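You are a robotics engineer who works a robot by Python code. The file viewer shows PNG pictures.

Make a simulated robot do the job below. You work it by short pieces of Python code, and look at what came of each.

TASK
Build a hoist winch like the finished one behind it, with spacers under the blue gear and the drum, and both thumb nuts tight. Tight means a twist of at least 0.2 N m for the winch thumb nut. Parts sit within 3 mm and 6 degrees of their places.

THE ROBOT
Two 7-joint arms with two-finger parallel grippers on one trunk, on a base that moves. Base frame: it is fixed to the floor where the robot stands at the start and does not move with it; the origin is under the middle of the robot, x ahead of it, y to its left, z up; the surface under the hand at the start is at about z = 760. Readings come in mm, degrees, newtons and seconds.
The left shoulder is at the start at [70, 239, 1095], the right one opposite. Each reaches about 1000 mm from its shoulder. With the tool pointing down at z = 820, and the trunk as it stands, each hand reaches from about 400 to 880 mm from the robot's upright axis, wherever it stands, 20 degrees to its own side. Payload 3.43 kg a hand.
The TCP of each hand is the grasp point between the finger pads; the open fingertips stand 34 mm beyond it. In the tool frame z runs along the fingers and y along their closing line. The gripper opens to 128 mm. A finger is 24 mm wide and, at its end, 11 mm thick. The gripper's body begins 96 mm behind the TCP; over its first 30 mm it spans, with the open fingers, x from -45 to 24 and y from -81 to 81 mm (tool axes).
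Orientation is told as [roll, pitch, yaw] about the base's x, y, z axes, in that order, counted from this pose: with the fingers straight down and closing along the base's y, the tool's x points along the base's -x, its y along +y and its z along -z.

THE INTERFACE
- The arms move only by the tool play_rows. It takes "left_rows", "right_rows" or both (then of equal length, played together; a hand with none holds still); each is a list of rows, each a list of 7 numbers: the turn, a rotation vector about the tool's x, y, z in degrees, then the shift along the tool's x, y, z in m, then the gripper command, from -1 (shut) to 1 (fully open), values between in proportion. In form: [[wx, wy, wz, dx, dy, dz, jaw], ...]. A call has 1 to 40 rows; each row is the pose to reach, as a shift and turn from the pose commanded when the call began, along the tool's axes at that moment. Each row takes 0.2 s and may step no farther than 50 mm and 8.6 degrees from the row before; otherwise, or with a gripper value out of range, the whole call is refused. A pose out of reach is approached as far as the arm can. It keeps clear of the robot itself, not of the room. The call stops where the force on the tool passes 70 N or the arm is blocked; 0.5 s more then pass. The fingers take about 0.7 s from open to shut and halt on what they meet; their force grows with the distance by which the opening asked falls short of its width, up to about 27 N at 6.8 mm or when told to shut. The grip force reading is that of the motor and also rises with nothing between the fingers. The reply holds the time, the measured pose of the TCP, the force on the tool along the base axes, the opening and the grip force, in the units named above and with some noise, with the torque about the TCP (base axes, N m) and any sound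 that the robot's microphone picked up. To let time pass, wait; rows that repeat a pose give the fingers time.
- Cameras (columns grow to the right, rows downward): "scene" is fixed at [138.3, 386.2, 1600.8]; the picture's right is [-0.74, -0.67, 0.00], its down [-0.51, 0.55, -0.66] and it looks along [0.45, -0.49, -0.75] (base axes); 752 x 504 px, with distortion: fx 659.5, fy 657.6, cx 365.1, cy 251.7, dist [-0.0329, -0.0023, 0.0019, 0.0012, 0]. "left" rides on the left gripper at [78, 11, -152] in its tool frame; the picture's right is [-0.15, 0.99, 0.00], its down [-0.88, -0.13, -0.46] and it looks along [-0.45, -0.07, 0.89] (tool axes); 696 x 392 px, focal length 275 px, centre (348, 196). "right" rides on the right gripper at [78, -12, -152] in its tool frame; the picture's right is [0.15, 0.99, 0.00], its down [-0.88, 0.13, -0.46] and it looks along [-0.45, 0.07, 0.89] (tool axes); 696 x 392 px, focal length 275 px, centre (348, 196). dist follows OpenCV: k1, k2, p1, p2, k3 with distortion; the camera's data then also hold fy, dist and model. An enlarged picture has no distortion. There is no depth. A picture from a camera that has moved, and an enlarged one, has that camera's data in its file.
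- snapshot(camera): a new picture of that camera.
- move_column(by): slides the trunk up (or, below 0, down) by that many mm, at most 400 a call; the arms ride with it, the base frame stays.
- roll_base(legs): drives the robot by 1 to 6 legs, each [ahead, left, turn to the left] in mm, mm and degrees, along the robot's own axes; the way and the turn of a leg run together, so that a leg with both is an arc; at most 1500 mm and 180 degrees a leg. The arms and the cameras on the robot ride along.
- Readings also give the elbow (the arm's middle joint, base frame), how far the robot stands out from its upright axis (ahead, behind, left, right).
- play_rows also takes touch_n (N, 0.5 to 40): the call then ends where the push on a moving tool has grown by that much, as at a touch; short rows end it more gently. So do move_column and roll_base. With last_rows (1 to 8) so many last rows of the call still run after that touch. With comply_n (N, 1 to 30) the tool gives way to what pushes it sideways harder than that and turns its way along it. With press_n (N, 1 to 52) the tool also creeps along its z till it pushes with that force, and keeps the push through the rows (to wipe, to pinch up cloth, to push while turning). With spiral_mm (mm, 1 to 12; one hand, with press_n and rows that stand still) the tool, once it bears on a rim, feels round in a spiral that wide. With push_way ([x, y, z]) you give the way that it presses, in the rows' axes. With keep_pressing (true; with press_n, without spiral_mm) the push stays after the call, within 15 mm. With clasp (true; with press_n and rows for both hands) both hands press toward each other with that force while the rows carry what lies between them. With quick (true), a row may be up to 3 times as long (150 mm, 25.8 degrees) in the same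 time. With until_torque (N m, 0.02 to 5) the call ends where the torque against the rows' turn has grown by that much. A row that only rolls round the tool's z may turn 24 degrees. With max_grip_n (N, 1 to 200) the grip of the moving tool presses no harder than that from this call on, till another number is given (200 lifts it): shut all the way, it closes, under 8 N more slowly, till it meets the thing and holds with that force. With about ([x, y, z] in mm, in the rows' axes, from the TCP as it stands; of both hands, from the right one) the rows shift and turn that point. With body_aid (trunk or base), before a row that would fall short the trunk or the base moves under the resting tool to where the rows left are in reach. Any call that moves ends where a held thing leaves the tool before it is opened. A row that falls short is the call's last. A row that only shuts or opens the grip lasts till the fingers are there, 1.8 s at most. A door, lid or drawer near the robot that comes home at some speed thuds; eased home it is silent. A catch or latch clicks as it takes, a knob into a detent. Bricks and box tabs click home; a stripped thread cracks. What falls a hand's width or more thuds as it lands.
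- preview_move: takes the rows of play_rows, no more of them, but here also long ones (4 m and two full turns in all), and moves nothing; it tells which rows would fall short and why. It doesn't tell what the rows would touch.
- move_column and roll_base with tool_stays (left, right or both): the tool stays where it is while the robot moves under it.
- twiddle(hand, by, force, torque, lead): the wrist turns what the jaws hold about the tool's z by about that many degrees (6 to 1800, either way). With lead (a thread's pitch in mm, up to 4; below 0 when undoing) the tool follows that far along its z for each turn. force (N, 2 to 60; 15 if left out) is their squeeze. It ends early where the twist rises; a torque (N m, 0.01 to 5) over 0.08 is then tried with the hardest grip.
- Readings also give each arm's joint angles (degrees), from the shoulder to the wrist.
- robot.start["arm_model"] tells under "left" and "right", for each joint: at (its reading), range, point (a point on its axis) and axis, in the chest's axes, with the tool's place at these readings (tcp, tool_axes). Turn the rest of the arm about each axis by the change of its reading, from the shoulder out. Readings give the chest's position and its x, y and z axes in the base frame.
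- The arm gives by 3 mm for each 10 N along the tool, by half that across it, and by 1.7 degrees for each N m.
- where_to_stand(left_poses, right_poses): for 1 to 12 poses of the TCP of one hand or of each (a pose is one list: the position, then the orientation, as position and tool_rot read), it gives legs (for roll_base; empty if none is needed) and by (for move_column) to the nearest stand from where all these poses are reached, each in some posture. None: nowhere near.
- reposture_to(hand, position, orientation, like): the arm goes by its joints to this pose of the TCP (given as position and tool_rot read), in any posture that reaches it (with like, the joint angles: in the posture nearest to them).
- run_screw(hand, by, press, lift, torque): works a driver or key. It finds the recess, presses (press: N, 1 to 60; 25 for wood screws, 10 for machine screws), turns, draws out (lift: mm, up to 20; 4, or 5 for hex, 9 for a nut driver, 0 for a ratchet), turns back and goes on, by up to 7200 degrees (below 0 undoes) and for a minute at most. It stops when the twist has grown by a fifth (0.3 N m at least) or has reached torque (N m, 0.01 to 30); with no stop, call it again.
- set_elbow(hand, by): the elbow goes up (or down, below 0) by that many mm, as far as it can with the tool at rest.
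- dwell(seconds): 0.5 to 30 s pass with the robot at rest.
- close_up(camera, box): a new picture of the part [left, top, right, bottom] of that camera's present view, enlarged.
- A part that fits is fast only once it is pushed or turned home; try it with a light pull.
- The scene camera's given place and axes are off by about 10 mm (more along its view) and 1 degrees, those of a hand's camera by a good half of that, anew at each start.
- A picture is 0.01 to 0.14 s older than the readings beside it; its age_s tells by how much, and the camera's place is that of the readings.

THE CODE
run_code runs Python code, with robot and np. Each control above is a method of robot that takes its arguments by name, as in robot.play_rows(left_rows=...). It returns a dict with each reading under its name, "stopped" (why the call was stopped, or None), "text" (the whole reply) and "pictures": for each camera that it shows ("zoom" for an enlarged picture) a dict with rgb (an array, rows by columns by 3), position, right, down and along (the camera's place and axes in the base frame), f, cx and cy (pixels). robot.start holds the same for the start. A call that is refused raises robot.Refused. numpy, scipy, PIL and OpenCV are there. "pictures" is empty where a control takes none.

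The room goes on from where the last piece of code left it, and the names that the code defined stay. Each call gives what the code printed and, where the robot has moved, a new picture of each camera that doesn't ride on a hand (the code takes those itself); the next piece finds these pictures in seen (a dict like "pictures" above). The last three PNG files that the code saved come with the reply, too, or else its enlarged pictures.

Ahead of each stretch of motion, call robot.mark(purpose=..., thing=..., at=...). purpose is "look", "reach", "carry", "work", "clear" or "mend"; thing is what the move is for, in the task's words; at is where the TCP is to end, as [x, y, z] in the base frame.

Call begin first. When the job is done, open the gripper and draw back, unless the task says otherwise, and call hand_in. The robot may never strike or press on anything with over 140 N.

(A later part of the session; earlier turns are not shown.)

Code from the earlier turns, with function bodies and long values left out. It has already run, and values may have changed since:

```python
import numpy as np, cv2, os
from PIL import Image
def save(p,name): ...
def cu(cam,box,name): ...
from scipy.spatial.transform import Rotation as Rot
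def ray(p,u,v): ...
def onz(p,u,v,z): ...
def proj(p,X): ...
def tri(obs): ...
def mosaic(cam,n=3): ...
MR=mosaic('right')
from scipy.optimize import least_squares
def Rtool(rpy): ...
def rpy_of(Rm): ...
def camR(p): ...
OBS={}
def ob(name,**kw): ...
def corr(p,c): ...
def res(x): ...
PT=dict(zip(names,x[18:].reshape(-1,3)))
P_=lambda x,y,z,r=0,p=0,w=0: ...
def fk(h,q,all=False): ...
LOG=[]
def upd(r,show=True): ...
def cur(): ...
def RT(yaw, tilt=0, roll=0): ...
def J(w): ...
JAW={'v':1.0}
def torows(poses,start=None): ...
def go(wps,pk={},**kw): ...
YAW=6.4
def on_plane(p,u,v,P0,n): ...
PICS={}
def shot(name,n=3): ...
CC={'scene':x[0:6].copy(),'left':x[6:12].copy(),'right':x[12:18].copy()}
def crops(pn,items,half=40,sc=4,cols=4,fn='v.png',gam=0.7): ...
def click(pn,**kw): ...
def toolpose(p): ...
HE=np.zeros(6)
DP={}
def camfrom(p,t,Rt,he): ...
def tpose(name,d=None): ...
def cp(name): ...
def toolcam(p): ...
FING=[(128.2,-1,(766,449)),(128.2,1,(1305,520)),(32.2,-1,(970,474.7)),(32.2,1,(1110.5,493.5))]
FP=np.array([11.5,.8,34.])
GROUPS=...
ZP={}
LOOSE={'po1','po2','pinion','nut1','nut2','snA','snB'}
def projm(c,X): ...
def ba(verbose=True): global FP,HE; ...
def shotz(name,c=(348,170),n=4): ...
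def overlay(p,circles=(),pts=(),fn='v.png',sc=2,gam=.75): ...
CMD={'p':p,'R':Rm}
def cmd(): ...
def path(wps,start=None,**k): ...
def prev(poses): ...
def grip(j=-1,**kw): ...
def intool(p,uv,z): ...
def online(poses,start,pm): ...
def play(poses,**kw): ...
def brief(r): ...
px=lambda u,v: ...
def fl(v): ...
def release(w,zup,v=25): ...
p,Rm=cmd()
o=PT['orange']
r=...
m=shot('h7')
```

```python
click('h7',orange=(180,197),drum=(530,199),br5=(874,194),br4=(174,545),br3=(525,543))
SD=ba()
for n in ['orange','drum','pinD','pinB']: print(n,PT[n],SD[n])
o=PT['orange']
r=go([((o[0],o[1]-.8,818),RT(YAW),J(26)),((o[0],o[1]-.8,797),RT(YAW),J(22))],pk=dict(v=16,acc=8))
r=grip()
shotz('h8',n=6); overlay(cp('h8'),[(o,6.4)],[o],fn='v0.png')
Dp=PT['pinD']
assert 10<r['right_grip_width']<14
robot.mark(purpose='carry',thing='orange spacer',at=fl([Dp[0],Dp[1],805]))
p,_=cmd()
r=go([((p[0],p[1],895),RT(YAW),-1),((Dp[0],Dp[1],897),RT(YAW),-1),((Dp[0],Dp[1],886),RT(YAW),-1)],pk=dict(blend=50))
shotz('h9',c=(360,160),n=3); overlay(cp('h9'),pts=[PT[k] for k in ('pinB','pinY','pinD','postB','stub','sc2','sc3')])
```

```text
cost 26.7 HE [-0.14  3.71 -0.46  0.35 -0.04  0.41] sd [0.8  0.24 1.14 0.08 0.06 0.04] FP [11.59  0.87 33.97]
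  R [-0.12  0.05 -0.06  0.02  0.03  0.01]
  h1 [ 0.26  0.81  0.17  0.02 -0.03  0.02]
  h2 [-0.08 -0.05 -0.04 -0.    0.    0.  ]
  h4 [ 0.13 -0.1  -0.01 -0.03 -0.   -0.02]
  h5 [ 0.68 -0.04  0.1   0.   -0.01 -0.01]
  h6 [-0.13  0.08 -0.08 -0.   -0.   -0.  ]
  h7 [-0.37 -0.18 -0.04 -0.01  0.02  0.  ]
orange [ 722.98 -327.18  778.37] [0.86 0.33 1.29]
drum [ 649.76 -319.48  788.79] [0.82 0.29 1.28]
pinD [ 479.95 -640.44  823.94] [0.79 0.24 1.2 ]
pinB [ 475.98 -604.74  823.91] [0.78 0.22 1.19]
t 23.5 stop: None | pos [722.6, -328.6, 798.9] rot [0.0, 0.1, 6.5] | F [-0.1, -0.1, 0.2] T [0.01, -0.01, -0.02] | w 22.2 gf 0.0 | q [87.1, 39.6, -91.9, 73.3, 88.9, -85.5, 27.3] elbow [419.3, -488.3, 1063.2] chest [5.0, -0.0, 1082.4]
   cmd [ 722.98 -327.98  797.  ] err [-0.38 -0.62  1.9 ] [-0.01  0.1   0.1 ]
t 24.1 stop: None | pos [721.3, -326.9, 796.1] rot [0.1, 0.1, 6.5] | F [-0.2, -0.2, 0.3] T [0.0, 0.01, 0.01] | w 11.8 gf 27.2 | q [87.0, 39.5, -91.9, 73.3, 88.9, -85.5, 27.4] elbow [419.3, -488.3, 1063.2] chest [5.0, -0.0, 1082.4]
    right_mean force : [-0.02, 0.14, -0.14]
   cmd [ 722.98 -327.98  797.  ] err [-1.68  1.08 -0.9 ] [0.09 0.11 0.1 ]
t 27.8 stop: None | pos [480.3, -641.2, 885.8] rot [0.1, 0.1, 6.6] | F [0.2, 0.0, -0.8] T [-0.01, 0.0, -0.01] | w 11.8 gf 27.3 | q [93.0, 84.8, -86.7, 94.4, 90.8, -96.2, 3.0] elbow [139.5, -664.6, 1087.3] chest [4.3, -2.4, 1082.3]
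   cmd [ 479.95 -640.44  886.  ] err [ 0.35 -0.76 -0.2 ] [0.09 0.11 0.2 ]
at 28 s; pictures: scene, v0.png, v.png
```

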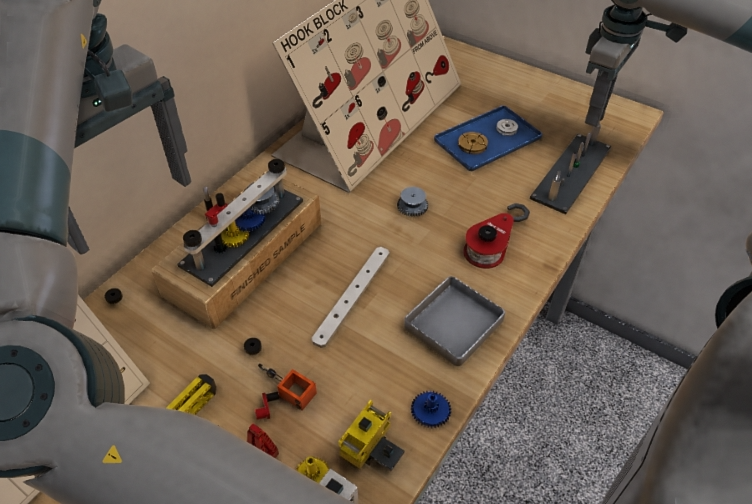

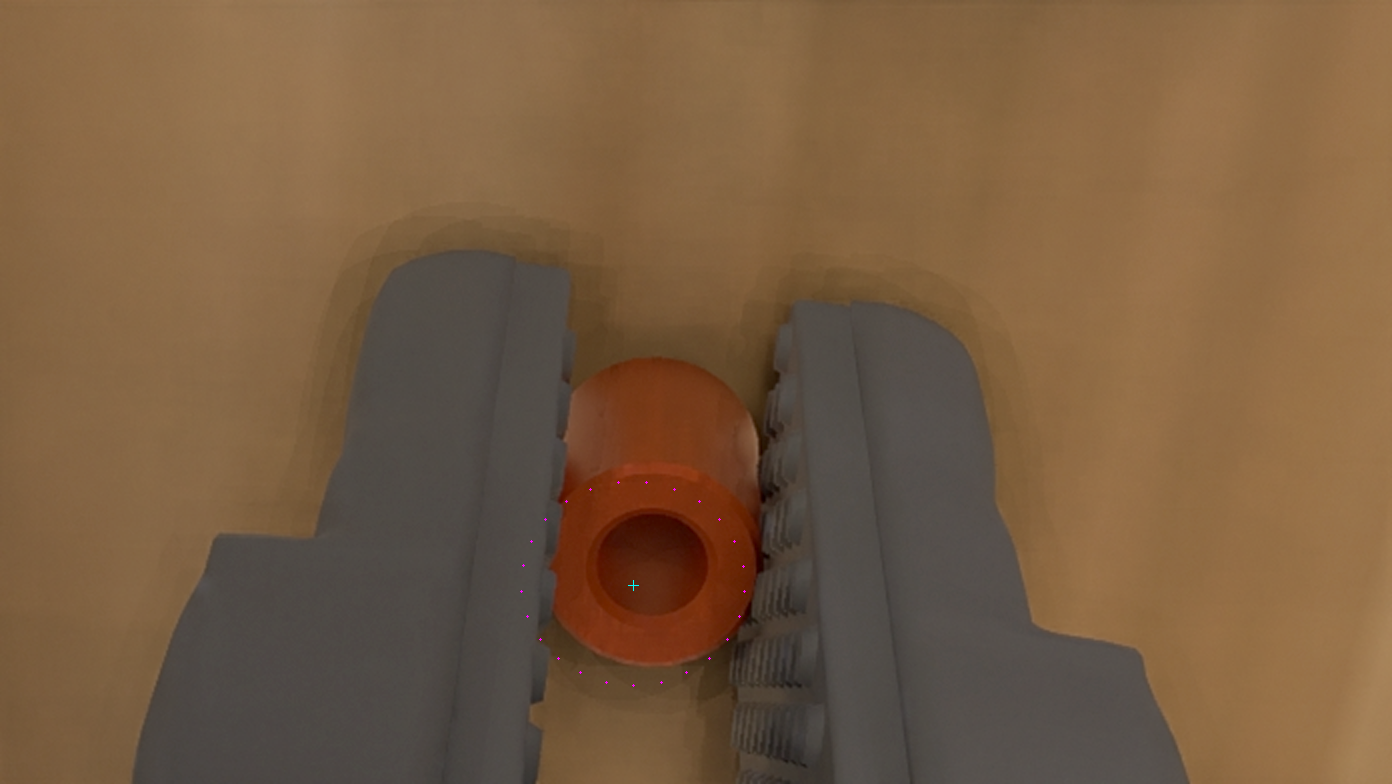

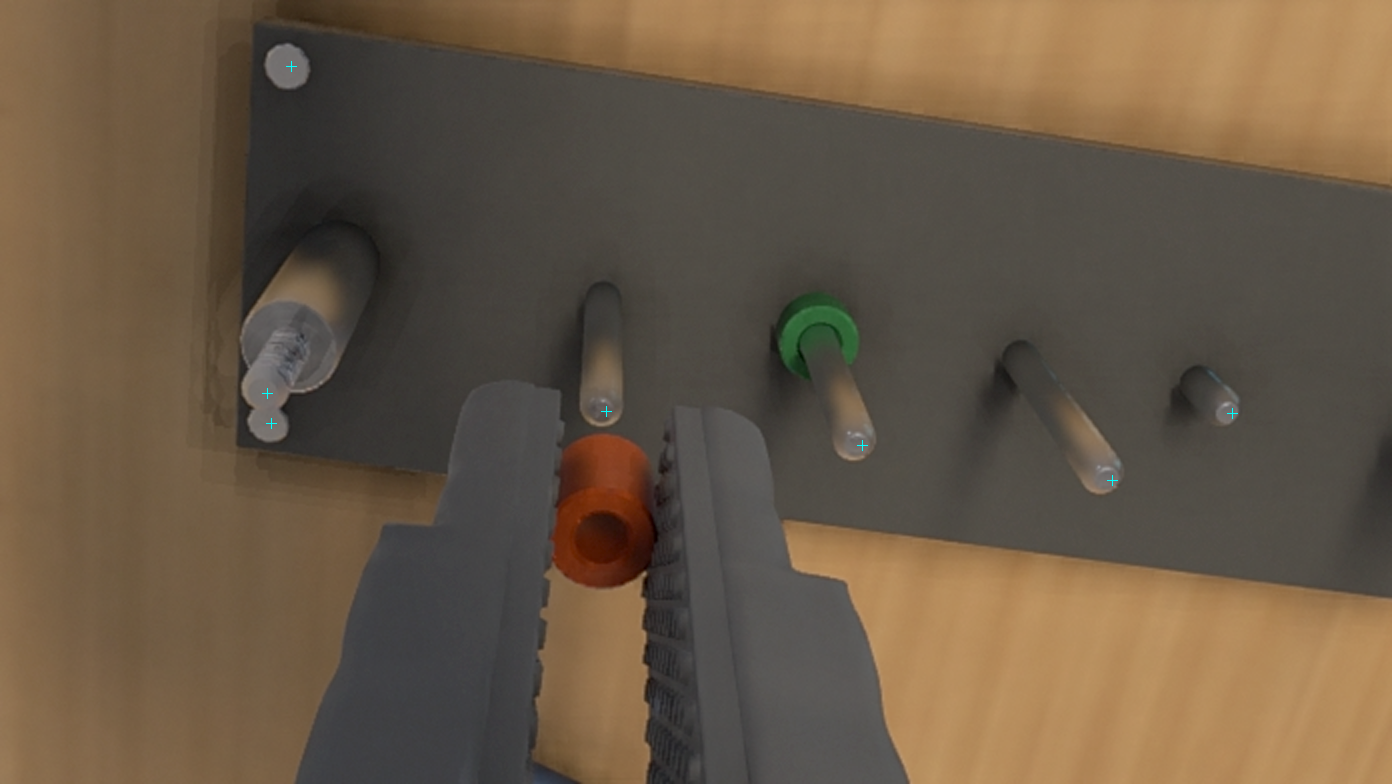

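```python
for k,u in dict(pinD=(602,410),pinB=(856,444),pinY=(1105,478),stub=(1225,413),sc2=(287,66),postB=(262,391)).items(): OBS[k]['h9']=px(*u)
import inspect
src=open(__file__).read() if '__file__' in globals() and False else None
NOISE=np.array([.55,.55,.55,.06,.06,.06])
def ba(verbose=True):
    global HE,FP
    ns=[n for n in OBS if len(OBS[n])>=2 or n in ZP]
    for n in ns:
        if n not in PT: PT[n]=tri([(cp(k),*uv) for k,uv in OBS[n].items()])[0] if len(OBS[n])>1 else onz(cp(list(OBS[n])[0]),*list(OBS[n].values())[0],ZP[n][0])
    ps=sorted({k for n in ns for k in OBS[n]}); rp=[k for k in ps if PICS[k]['cam']=='right']
    idx={k:[i for i,n in enumerate(ns) if k in OBS[n]] for k in ps}; uv={k:np.array([OBS[ns[i]][k] for i in idx[k]]) for k in ps}
    sg={k:np.array([1.5 if ns[i] in LOOSE else .6 for i in idx[k]])[:,None] for k in ps}
    o=21+6*len(rp)
    def res(x):
        he=x[12:18]; fp=x[18:21]; X=x[o:].reshape(-1,3); r=[]
        for k in ps:
            p=PICS[k]
            if k in rp: i=rp.index(k); c=camfrom(p,*tpose(k,x[21+6*i:27+6*i]),he)
            else: c=corr(p,x[0:6] if p['cam']=='scene' else x[6:12])
            r.append(((projm(c,X[idx[k]])-uv[k])/sg[k]).ravel())
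        r+=[x[0:3]/8,x[3:6]/.8,x[6:9]/4,x[9:12]/.5,he[:3]/4,he[3:]/.5,(fp-[11.5,.8,34])/[.7,1,.7]]
        r.append((x[21:o].reshape(-1,6)/NOISE).ravel())
        c=camfrom(MR,np.zeros(3),np.eye(3),he)
        r.append(((projm(c,np.array([[fp[0],s*(w/2+fp[1]),fp[2]] for w,s,_ in FING]))-[u for _,_,u in FING])/1.0).ravel())
        d=dict(zip(ns,X))
        for grp in GROUPS:
            z=np.array([d[g][2] for g in grp if g in d])
            if len(z)>1: r.append((z-z.mean())/.25)
        r.append(np.array([(d[n][2]-z)/s for n,(z,s) in ZP.items() if n in d]))
        return np.concatenate(r)
    x0=np.r_[CC['scene'],CC['left'],HE,FP,np.concatenate([DP.get(k,np.zeros(6)) for k in rp]),np.concatenate([PT[n] for n in ns])]
    s=least_squares(res,x0,loss='soft_l1',f_scale=2,x_scale='jac',max_nfev=30); x=s.x
    CC['scene']=x[:6];CC['left']=x[6:12];HE=x[12:18];FP=x[18:21]
    for i,k in enumerate(rp): DP[k]=x[21+6*i:27+6*i]
    PT.update(zip(ns,x[o:].reshape(-1,3)))
    cov=np.linalg.pinv(s.jac.T@s.jac); sd=np.sqrt(np.diag(cov))
    if verbose:
        print('cost',round(s.cost,1),'HE',HE,'sd',sd[12:18],'FP',FP)
        for k in rp[-4:]: print(' ',k,DP[k])
        for n in ns:
            for k,u in OBS[n].items():
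                e=proj(cp(k),PT[n])-u
                if np.linalg.norm(e)>1.8: print('  res',n,k,e)
    return dict(zip(ns,sd[o:].reshape(-1,3)))
SD=ba()
t,Rt=tpose('h9'); ho=intool(PICS['h9'],px(601,538),797.2-PT['orange'][2]); pin=Rt.T@(PT['pinD']-t)
print('tool',t,'held',ho,'pin',pin)
d=Rt@np.r_[(pin-ho)[:2],0]; print('shift',d)
assert np.linalg.norm(d)<2
p,Rm=cmd(); p=p+d
r=go([((p[0],p[1],866),Rm,-1,14),((p[0],p[1],809),Rm,-1,5),((p[0],p[1],802.5),Rm,-1,2)],pk=dict(acc=6,blend=0),touch_n=7)
shotz('h10',n=4); overlay(cp('h10'),pts=[PT['pinB'],PT['postB'],PT['pinD']])
```

```text
cost 25.3 HE [-0.29  3.59 -0.52  0.37 -0.    0.43] sd [0.82 0.25 1.09 0.11 0.06 0.05] FP [11.52  0.87 33.93]
  h5 [ 0.73 -0.2  -0.09 -0.01 -0.01 -0.01]
  h6 [-0.16 -0.01 -0.27 -0.   -0.    0.  ]
  h7 [-0.54 -0.42 -0.08  0.    0.01 -0.02]
  h9 [-0.14  0.55  0.53  0.02  0.01  0.02]
tool [ 479.97 -640.2   886.17] held [ 0.11 -0.19 18.85] pin [-0.21 -0.54 62.37]
shift [ 0.36 -0.31 -0.  ]
t 32.0 stop: None | pos [480.0, -640.2, 805.2] rot [-0.2, 0.0, 6.5] | F [-3.2, -2.6, 5.5] T [-0.03, 0.09, 0.0] | w 11.8 gf 26.9 | q [84.7, 84.9, -90.1, 94.6, 88.8, -84.5, 3.3] elbow [141.4, -662.3, 1076.3] chest [3.2, -0.9, 1082.9]
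   cmd [ 480.31 -640.75  802.5 ] err [-0.31  0.55  2.7 ] [-0.2  -0.02  0.1 ]
at 32 s; pictures: scene, v.png
```

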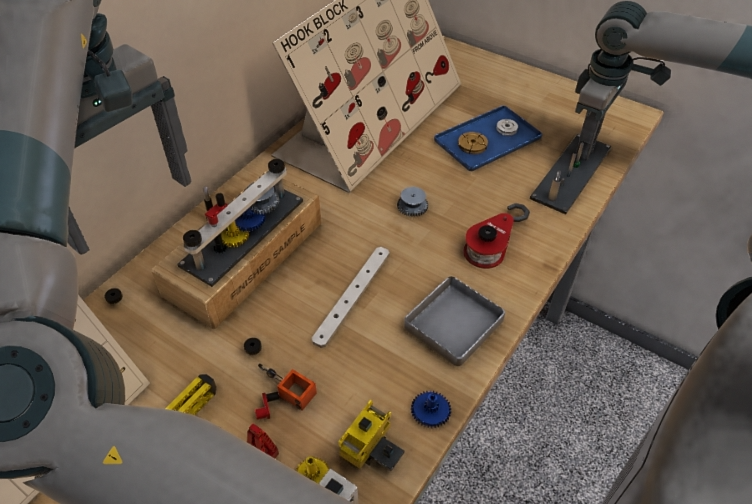

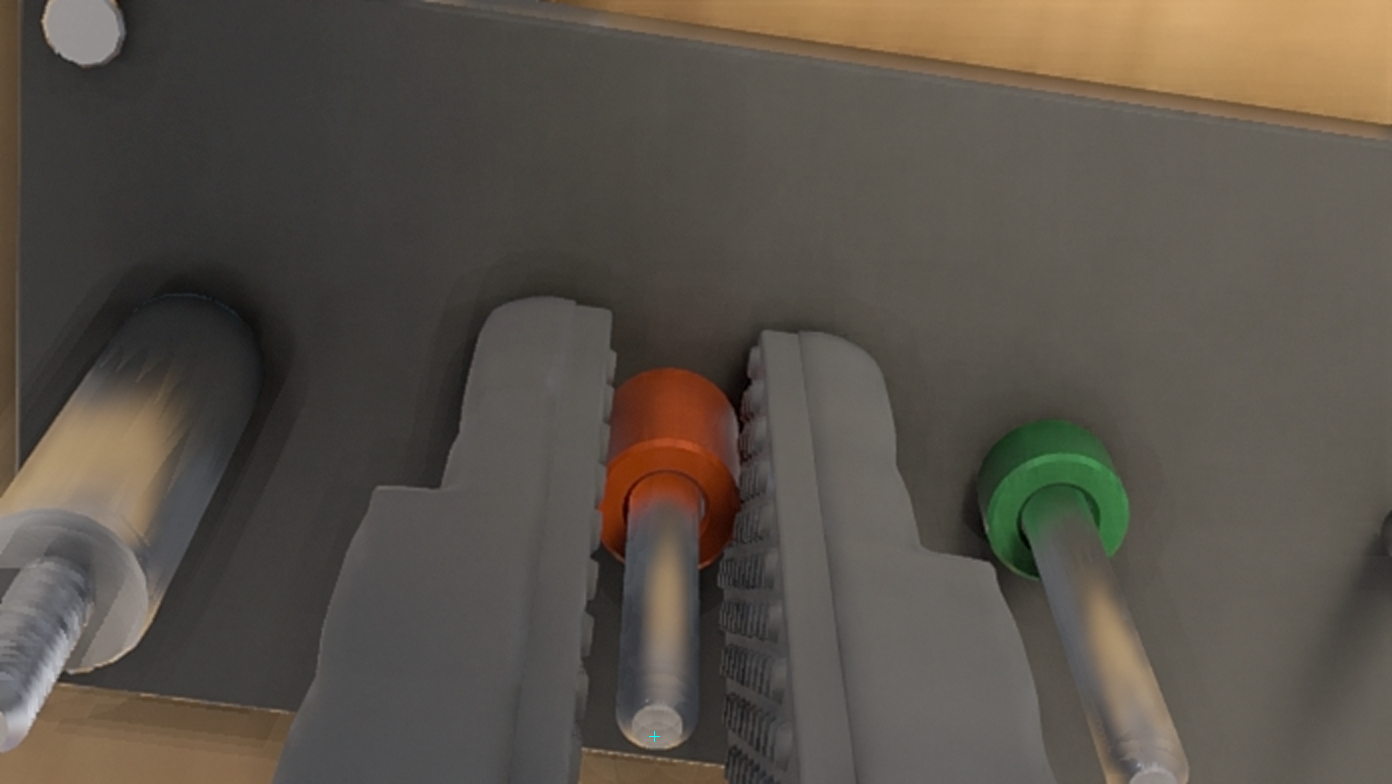

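```python
S_=cp('S');H1=cp('h1');R_=cp('R')
print(tri([(S_,1019,1329),(H1,1157*1.5,283*1.5),(R_,1985,232)]),tri([(S_,1080,1366),(H1,1211*1.5,186*1.5),(R_,2015,159)]))
print('white part',tri([(S_,992,1413),(H1,1280*1.5,104*1.5)]),onz(H1,1185*1.5,215*1.5,761),onz(H1,1238*1.5,104*1.5,761), onz(S_,992,1413,800),onz(S_,992,1413,840),onz(S_,958,1455,840))
print('red',onz(H1,1040*1.5,468*1.5,761),onz(H1,1065*1.5,419*1.5,761),tri([(S_,760,1285),(H1,1215*1.5,560*1.5),(R_,2035,432)]))
Image.fromarray(PICS['h1']['rgb'][0:1000,1250:2088]).resize((1257,1500),Image.LANCZOS).save('v.png')
Image.fromarray(PICS['S']['rgb'][1150:1512,700:1300]).resize((1500,905),Image.LANCZOS).save('v1.png')
```

```text
(array([420.63, 124.95, 818.05]), [0.1, 1.2, 1.1]) (array([390.76, 120.66, 817.87]), [0.5, 0.3, 0.6])
white part (array([385.11, 147.72, 808.58]), [23.7, 23.7]) [396.53 168.3  761.  ] [357.44 161.88 761.  ] [410.34 154.33 800.  ] [396.98 165.59 840.  ] [395.49 186.87 840.  ]
red [521.21 176.49 761.  ] [492.73 173.16 761.  ] (array([504.68, 188.3 , 839.87]), [3.8, 1.5, 2.4])
at 32 s; pictures: v.png, v1.png
```

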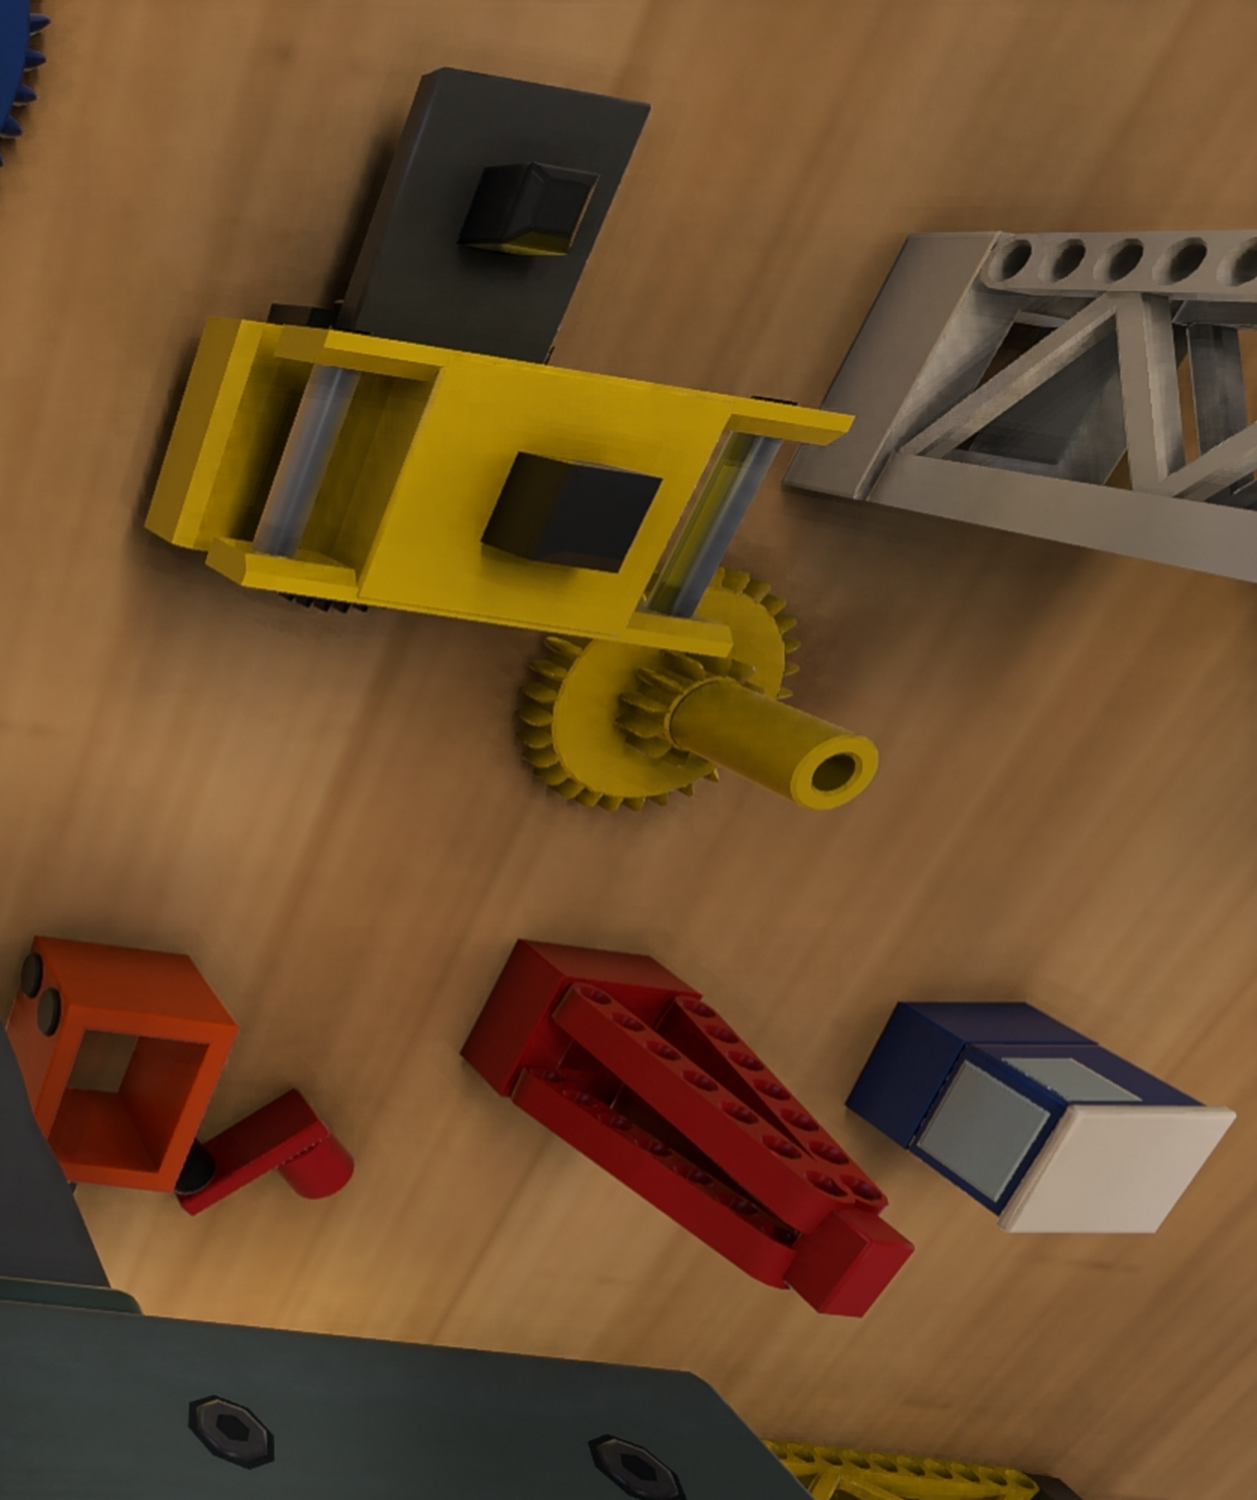

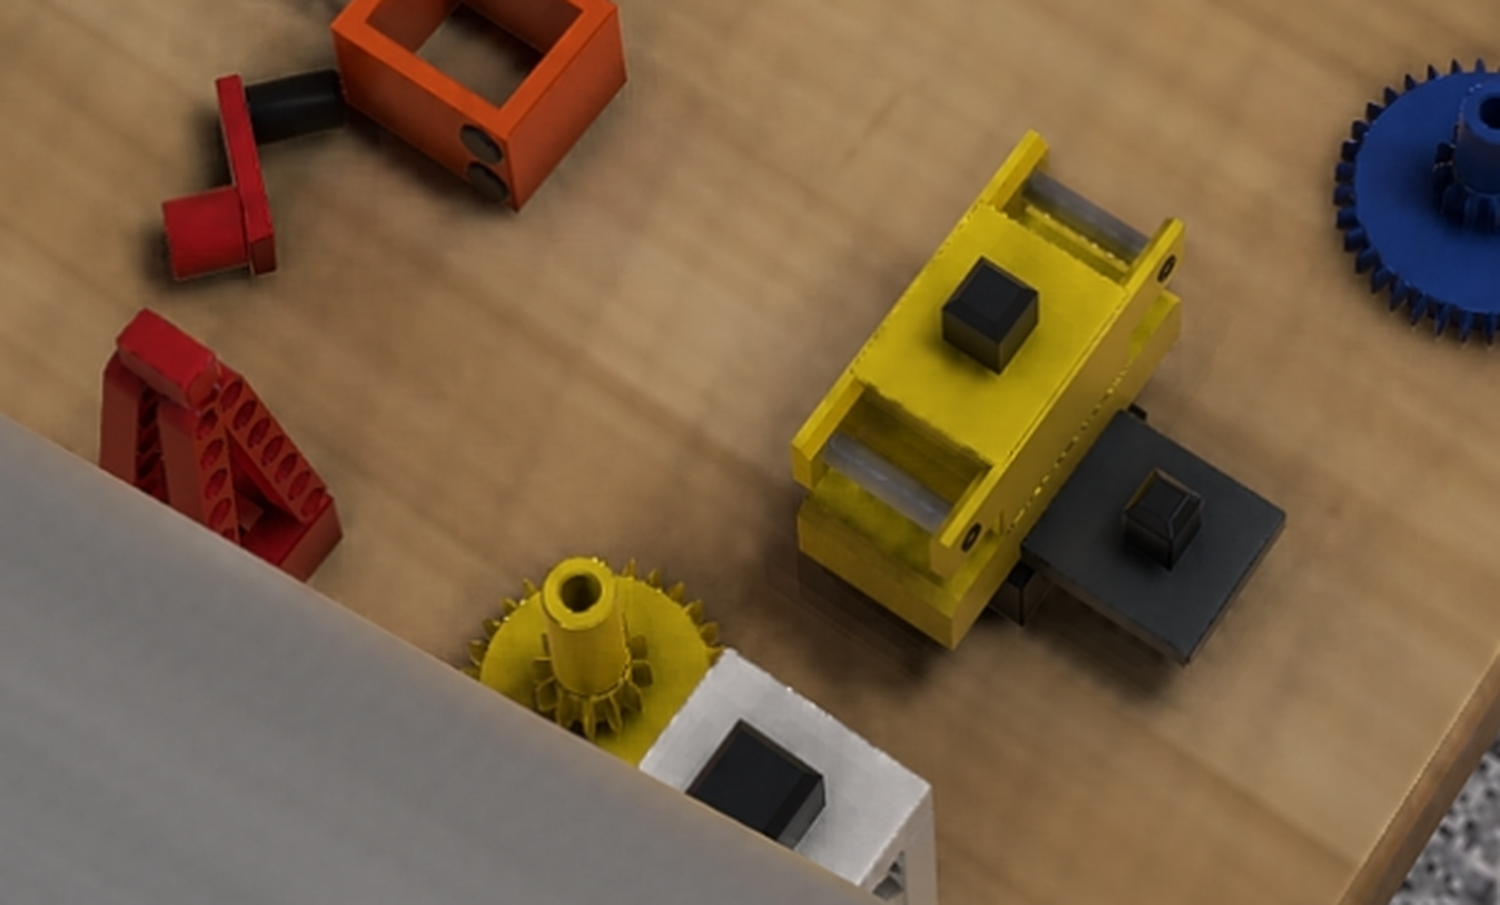

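```python
OBS['pinD']['h10']=px(657,724);OBS['sc2']['h10']=px(84,27)
p,Rm=cmd(); y=PT['yellow']
robot.mark(purpose='clear',thing='orange spacer',at=fl([p[0],p[1],885]))
release(19,885)
robot.mark(purpose='reach',thing='yellow gear',at=fl([y[0],y[1],817]))
r=go([((p[0],p[1],868),Rm,J(19),30),((p[0],p[1],920),Rm,J(20)),((y[0],y[1],935),Rm,J(25),47),((y[0],y[1],862),Rm,J(25),22)],pk=dict(blend=40,v=47))
m=shot('h11'); Image.fromarray(m['rgb']).resize((1392,784),Image.LANCZOS).save('v.png')
crops('h11',['yellow','green','br0','br1','br2','blue','nut1'],half=35,sc=5,cols=4,fn='v1.png')
```

```text
t 33.4 stop: None | pos [480.4, -640.3, 805.7] rot [0.0, 0.1, 6.4] | F [0.4, 0.4, -0.7] T [0.02, 0.0, 0.03] | w 18.7 gf 0.1 | q [84.7, 84.9, -90.0, 94.5, 89.0, -84.7, 3.1] elbow [139.4, -664.2, 1074.7] chest [5.1, -1.9, 1082.4]
    right_mean force : [-0.34, 0.0, 0.47]
   cmd [ 480.31 -640.75  802.5 ] err [0.09 0.45 3.2 ] [-0.01  0.1  -0.  ]
t 40.0 stop: None | pos [433.1, 163.8, 861.9] rot [-0.2, -0.1, 6.4] | F [0.7, 0.9, -0.6] T [0.0, 0.03, 0.02] | w 24.8 gf 0.1 | q [93.1, -5.2, -90.6, 101.6, 92.5, -88.8, 100.4] elbow [491.5, -168.0, 1105.1] chest [4.4, 1.1, 1083.2]
   cmd [435.62 163.75 862.  ] err [-2.52  0.05 -0.1 ] [-0.19 -0.12 -0.  ]
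at 40 s; pictures: scene, v.png, v1.png
```

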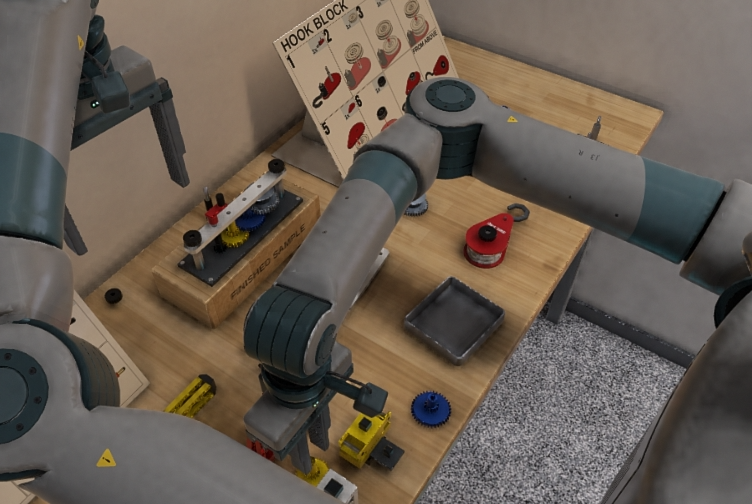

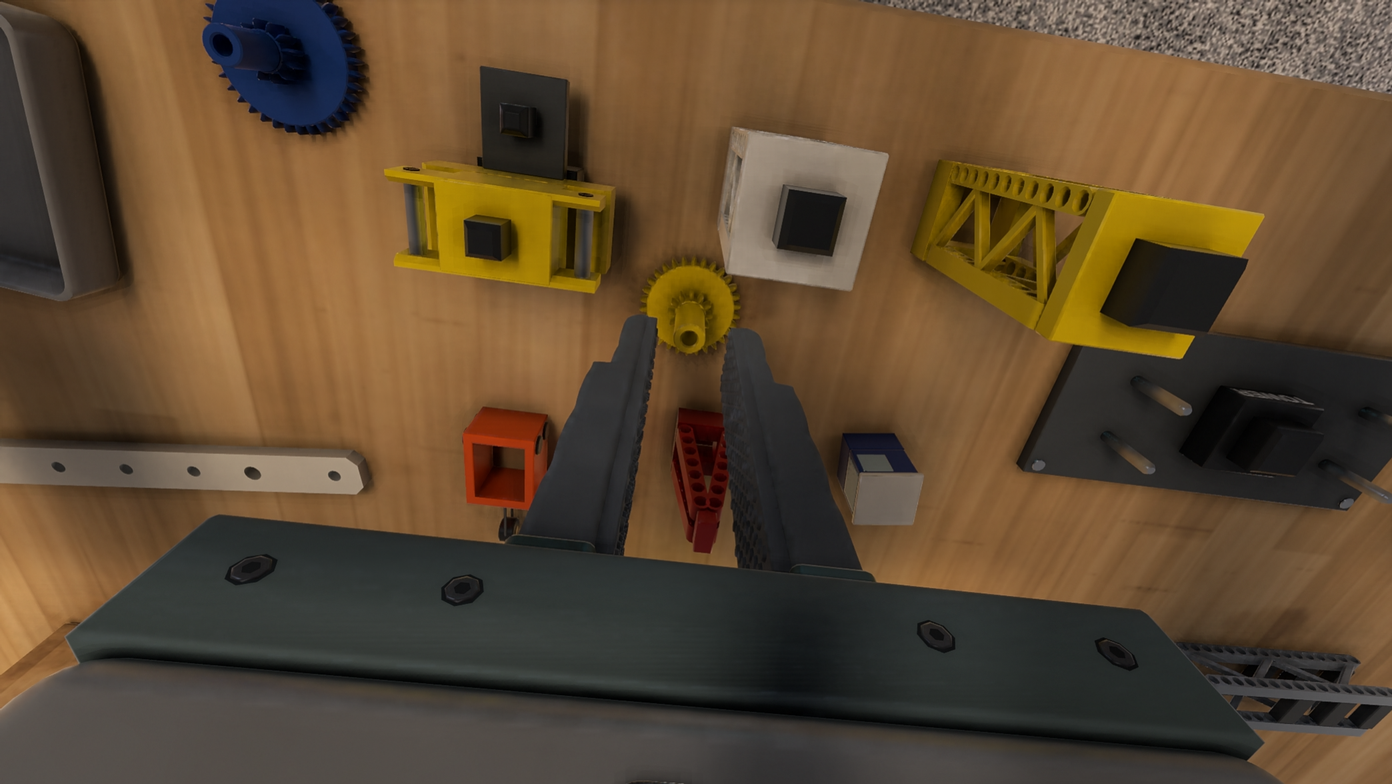

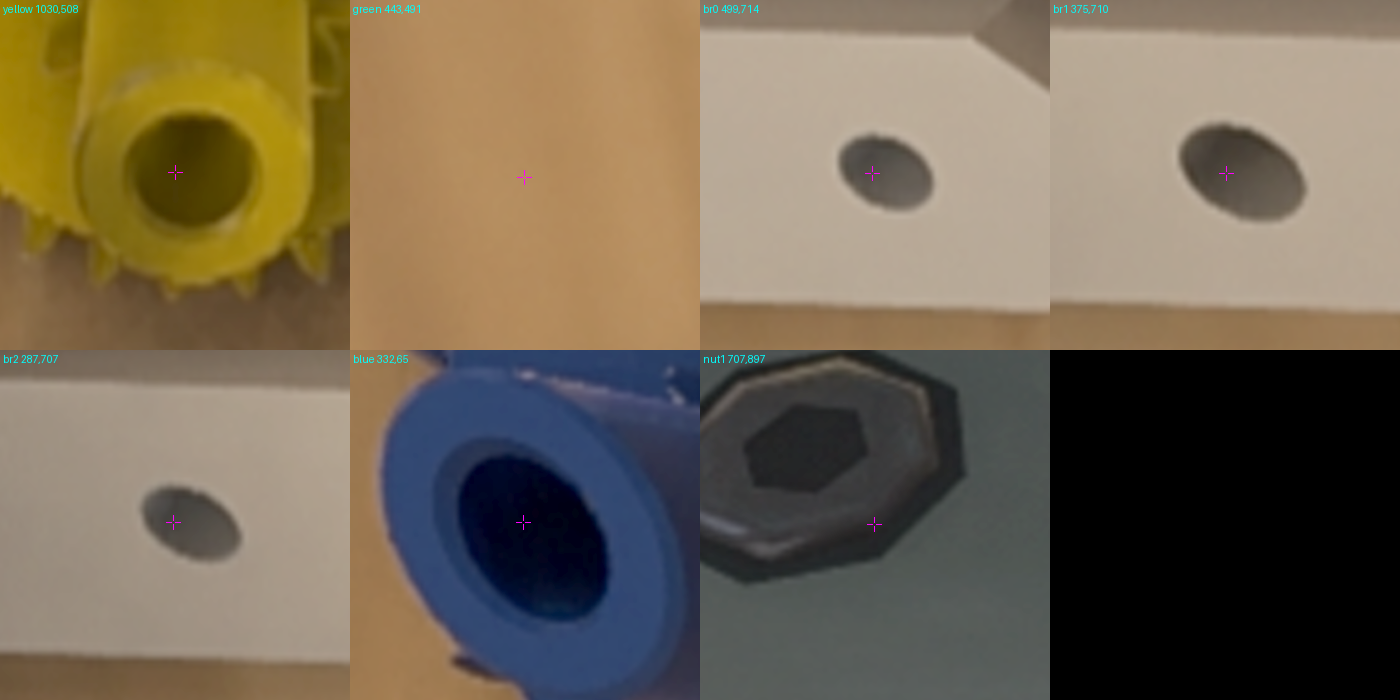

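```python
click('h11',yellow=(193,175),br0=(886,172),br1=(1242,172),br2=(191,523),blue=(527,533))
SD=ba(); c=cp('h11')
b=onz(c,913*1.5,255*1.5,761); print('tower foot',b,onz(c,941*1.5,161*1.5,761))
for z in (870,880,890,900): print(z,onz(c,1053*1.5,341*1.5,z),onz(c,1185*1.5,357*1.5,z))
y=PT['yellow']; print(y,PT['blue'])
r=go([((y[0]+.7,y[1],842),RT(YAW),J(23)),((y[0]+.7,y[1],817),RT(YAW),J(21))],pk=dict(v=16,acc=8))
r=grip()
shotz('h12',n=4); overlay(cp('h12'),[(y,6.4)],[y],fn='v0.png')
assert 10<r['right_grip_width']<14
Y=PT['pinY']
robot.mark(purpose='carry',thing='yellow gear',at=fl([Y[0],Y[1],825]))
p,_=cmd()
r=go([((p[0],p[1],895),RT(YAW),-1,25),((p[0]+5,p[1],935),RT(YAW),-1),((Y[0],Y[1],925),RT(YAW),-1),((Y[0],Y[1],895),RT(YAW),-1,20)],pk=dict(blend=35,v=47))
shotz('h13',c=(348,160),n=2.5); overlay(cp('h13'),pts=[PT[k] for k in ('pinB','pinY','pinD','postA','stub','sc0','sc1')])
```

```text
cost 29.8 HE [-0.18  3.6  -0.47  0.34 -0.01  0.45] sd [0.81 0.22 1.09 0.1  0.05 0.04] FP [11.54  0.87 33.95]
  h5 [ 0.6  -0.22 -0.21 -0.01 -0.01 -0.02]
  h6 [-0.28 -0.02 -0.4   0.   -0.    0.  ]
  h7 [-0.44 -0.41 -0.15 -0.    0.01 -0.02]
  h9 [-0.26  0.52  0.39  0.02  0.01  0.03]
tower foot [387.6  257.73 761.  ] [347.77 252.52 761.  ]
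870 [386.56 258.7  870.  ] [381.56 297.83 870.  ]
880 [384.46 251.02 880.  ] [379.81 287.45 880.  ]
890 [382.36 243.34 890.  ] [378.05 277.08 890.  ]
900 [380.26 235.66 900.  ] [376.29 266.7  900.  ]
[435.71 164.3  806.35] [375.77 -13.07 796.48]
t 41.7 stop: None | pos [434.9, 164.0, 818.9] rot [-0.3, 0.0, 6.3] | F [-0.2, 0.2, -0.7] T [0.04, 0.0, 0.01] | w 21.2 gf 0.1 | q [89.4, -5.5, -94.7, 100.9, 88.3, -85.9, 100.2] elbow [495.5, -167.9, 1085.8] chest [5.5, 0.8, 1090.4]
   cmd [436.41 164.3  817.  ] err [-1.51 -0.3   1.9 ] [-0.3  -0.03 -0.1 ]
t 42.3 stop: None | pos [435.1, 164.2, 818.9] rot [-0.3, 0.1, 6.3] | F [-0.2, 0.0, 0.1] T [-0.02, 0.03, 0.0] | w 11.9 gf 27.1 | q [89.4, -5.5, -94.7, 100.8, 88.4, -85.9, 100.1] elbow [495.5, -167.9, 1085.8] chest [5.5, 0.8, 1090.4]
    right_mean force : [-0.2, -0.06, -0.29]
   cmd [436.41 164.3  817.  ] err [-1.31 -0.1   1.9 ] [-0.31  0.07 -0.1 ]
t 48.3 stop: None | pos [469.6, -569.4, 896.8] rot [0.0, 0.0, 6.5] | F [0.2, 0.0, -1.5] T [0.01, 0.0, 0.01] | w 11.9 gf 27.4 | q [88.4, 84.3, -81.3, 106.4, 91.6, -96.5, 15.7] elbow [144.5, -664.1, 1096.3] chest [4.3, -2.0, 1092.0]
   cmd [ 472.09 -569.16  895.  ] err [-2.49 -0.24  1.8 ] [0.  0.  0.1]
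at 48 s; pictures: scene, v0.png, v.png
```

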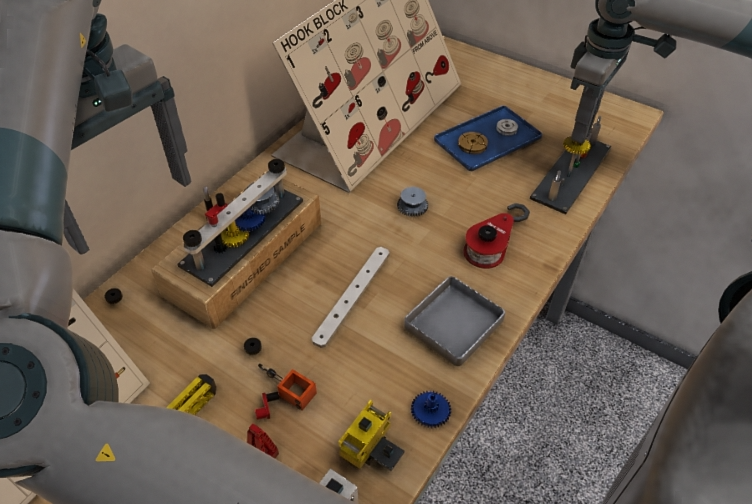

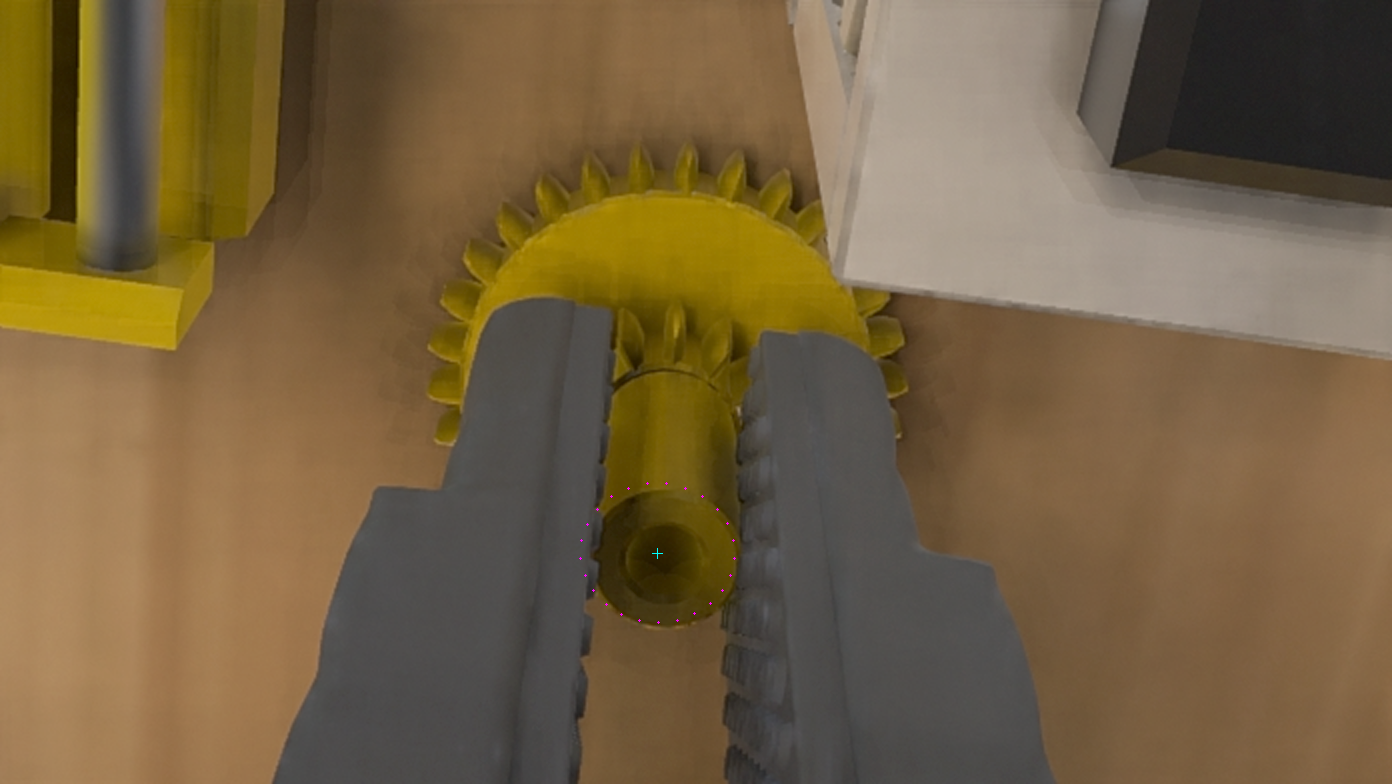

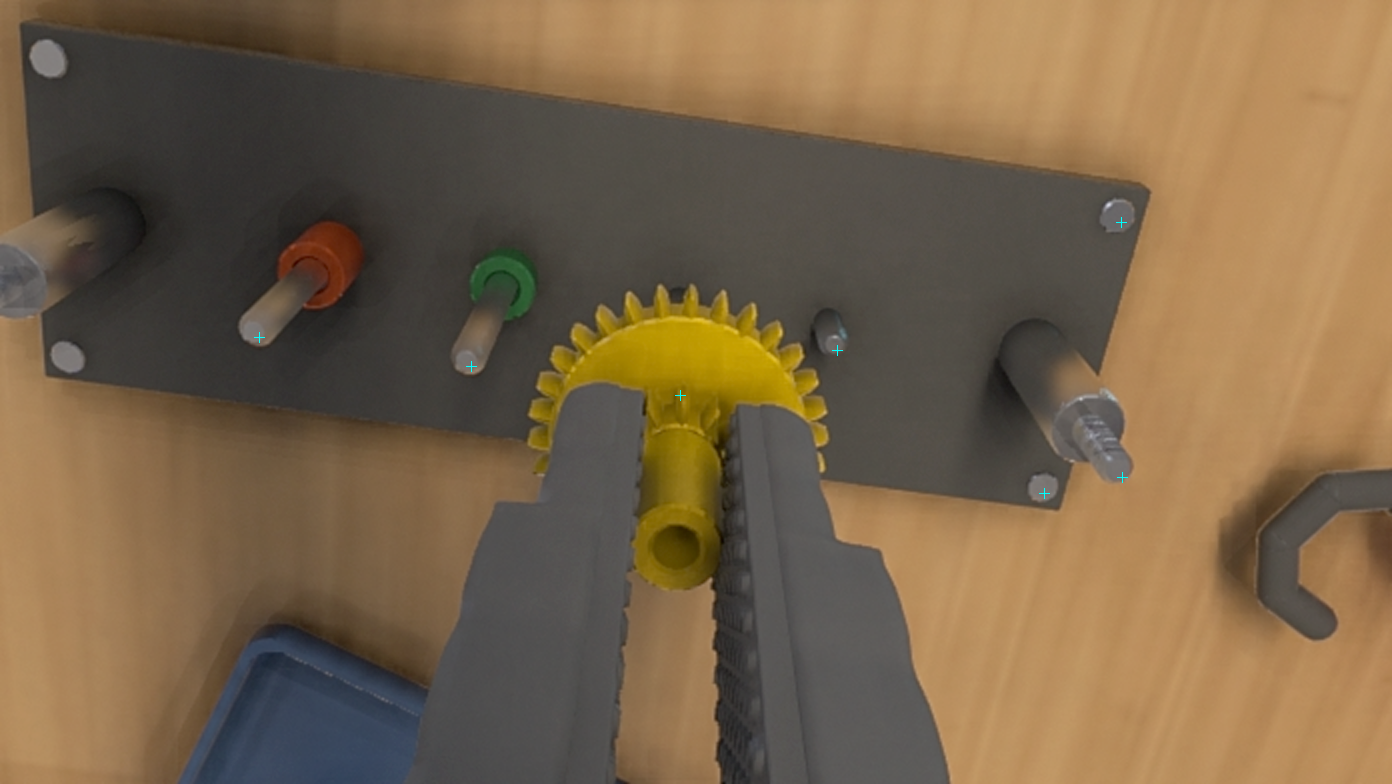

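```python
for k,u in dict(pinD=(254,330),pinB=(467,360),stub=(833,344),sc2=(48,59),sc3=(67,356),sc1=(1118,215),sc0=(1043,487),postA=(1118,470)).items(): OBS[k]['h13']=px(*u)
SD=ba()
t,Rt=tpose('h13'); ho=intool(PICS['h13'],px(677,546),12.0); pin=Rt.T@(PT['pinY']-t)
print('tool',t,'held',ho,intool(PICS['h12'],px(668,560),12.0),'pin',pin)
tc=toolcam(PICS['h13']); overlay(tc,[(ho,6.4),(ho+[0,0,17+12],6.4),(ho+[0,0,38.5],20.3),(ho+[0,0,42],24.5)],fn='v0.png')
d=Rt@np.r_[(pin-ho)[:2],0]; print('shift',d)
```

```text
cost 34.2 HE [-0.15  3.6  -0.43  0.33 -0.02  0.47] sd [0.81 0.22 1.09 0.1  0.05 0.04] FP [11.53  0.86 33.95]
  h5 [ 0.5  -0.35 -0.29 -0.01 -0.01 -0.02]
  h6 [-0.38 -0.14 -0.45  0.   -0.   -0.  ]
  h7 [-0.51 -0.5  -0.14 -0.    0.01 -0.01]
  h9 [-0.37  0.4   0.29  0.02  0.01  0.03]
tool [ 471.19 -568.52  896.01] held [-1.45  0.08 12.  ] [-1.59  0.33 12.  ] pin [-0.62 -0.81 72.61]
shift [-0.73 -0.98 -0.  ]
at 48 s; pictures: v0.png
```

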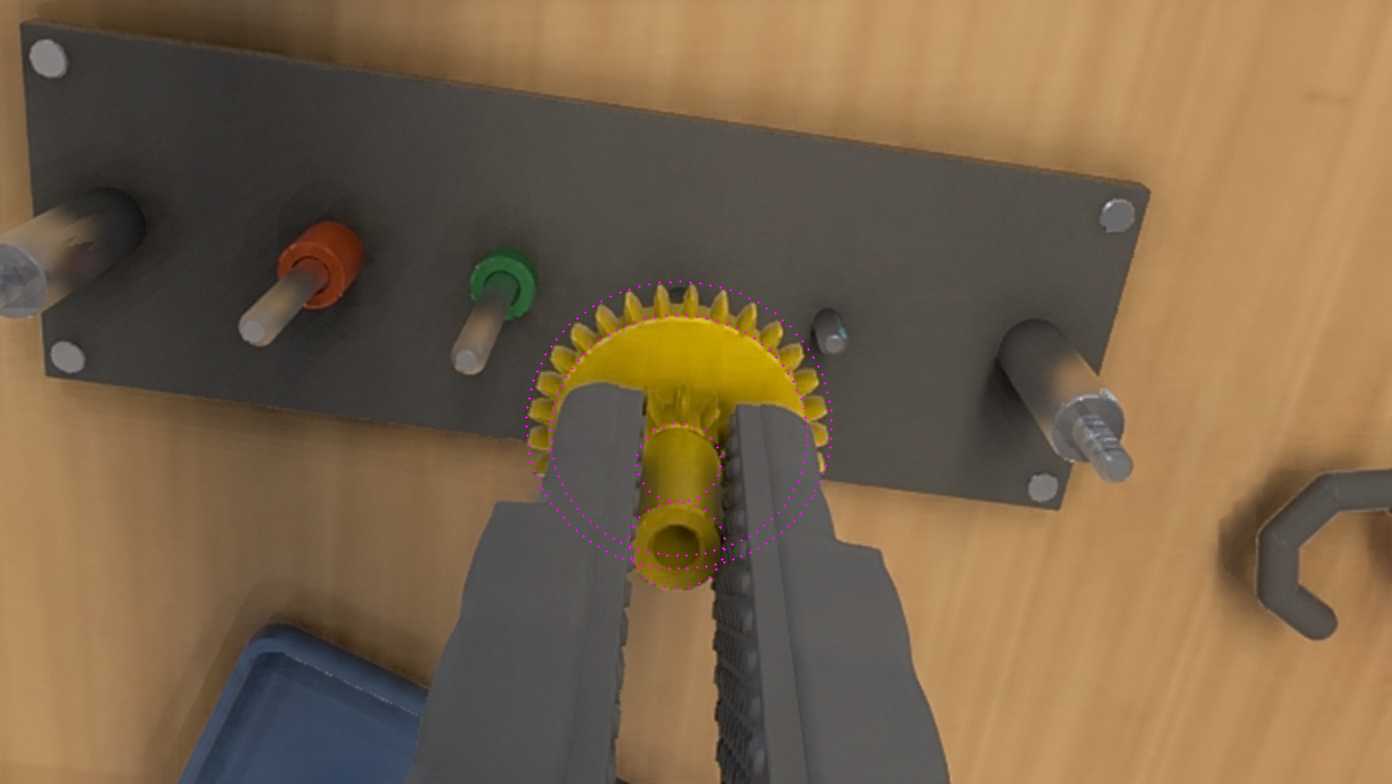

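```python
p,Rm=cmd(); p=p+[-.9,-1.0,0]
r=go([((p[0],p[1],886),Rm,-1,8),((p[0],p[1],831),Rm,-1,5),((p[0],p[1],823.5),Rm,-1,2)],pk=dict(acc=6,blend=0),touch_n=8)
shotz('h14',n=3); overlay(cp('h14'),pts=[PT['pinB'],PT['pinY'],PT['stub']])
sc_=cu('scene',[520,100,640,220],'v1.png')
```

```text
t 52.1 stop: None | pos [470.8, -568.5, 826.3] rot [0.0, 0.1, 6.5] | F [-2.8, -0.1, 1.1] T [-0.04, 0.07, 0.01] | w 11.9 gf 26.7 | q [81.1, 84.5, -84.6, 106.4, 88.0, -86.8, 15.5] elbow [143.1, -660.5, 1083.8] chest [4.1, -1.8, 1091.8]
   cmd [ 471.19 -570.16  823.5 ] err [-0.39  1.66  2.8 ] [-0.01  0.1   0.1 ]
at 52 s; pictures: scene, v.png, v1.png
```

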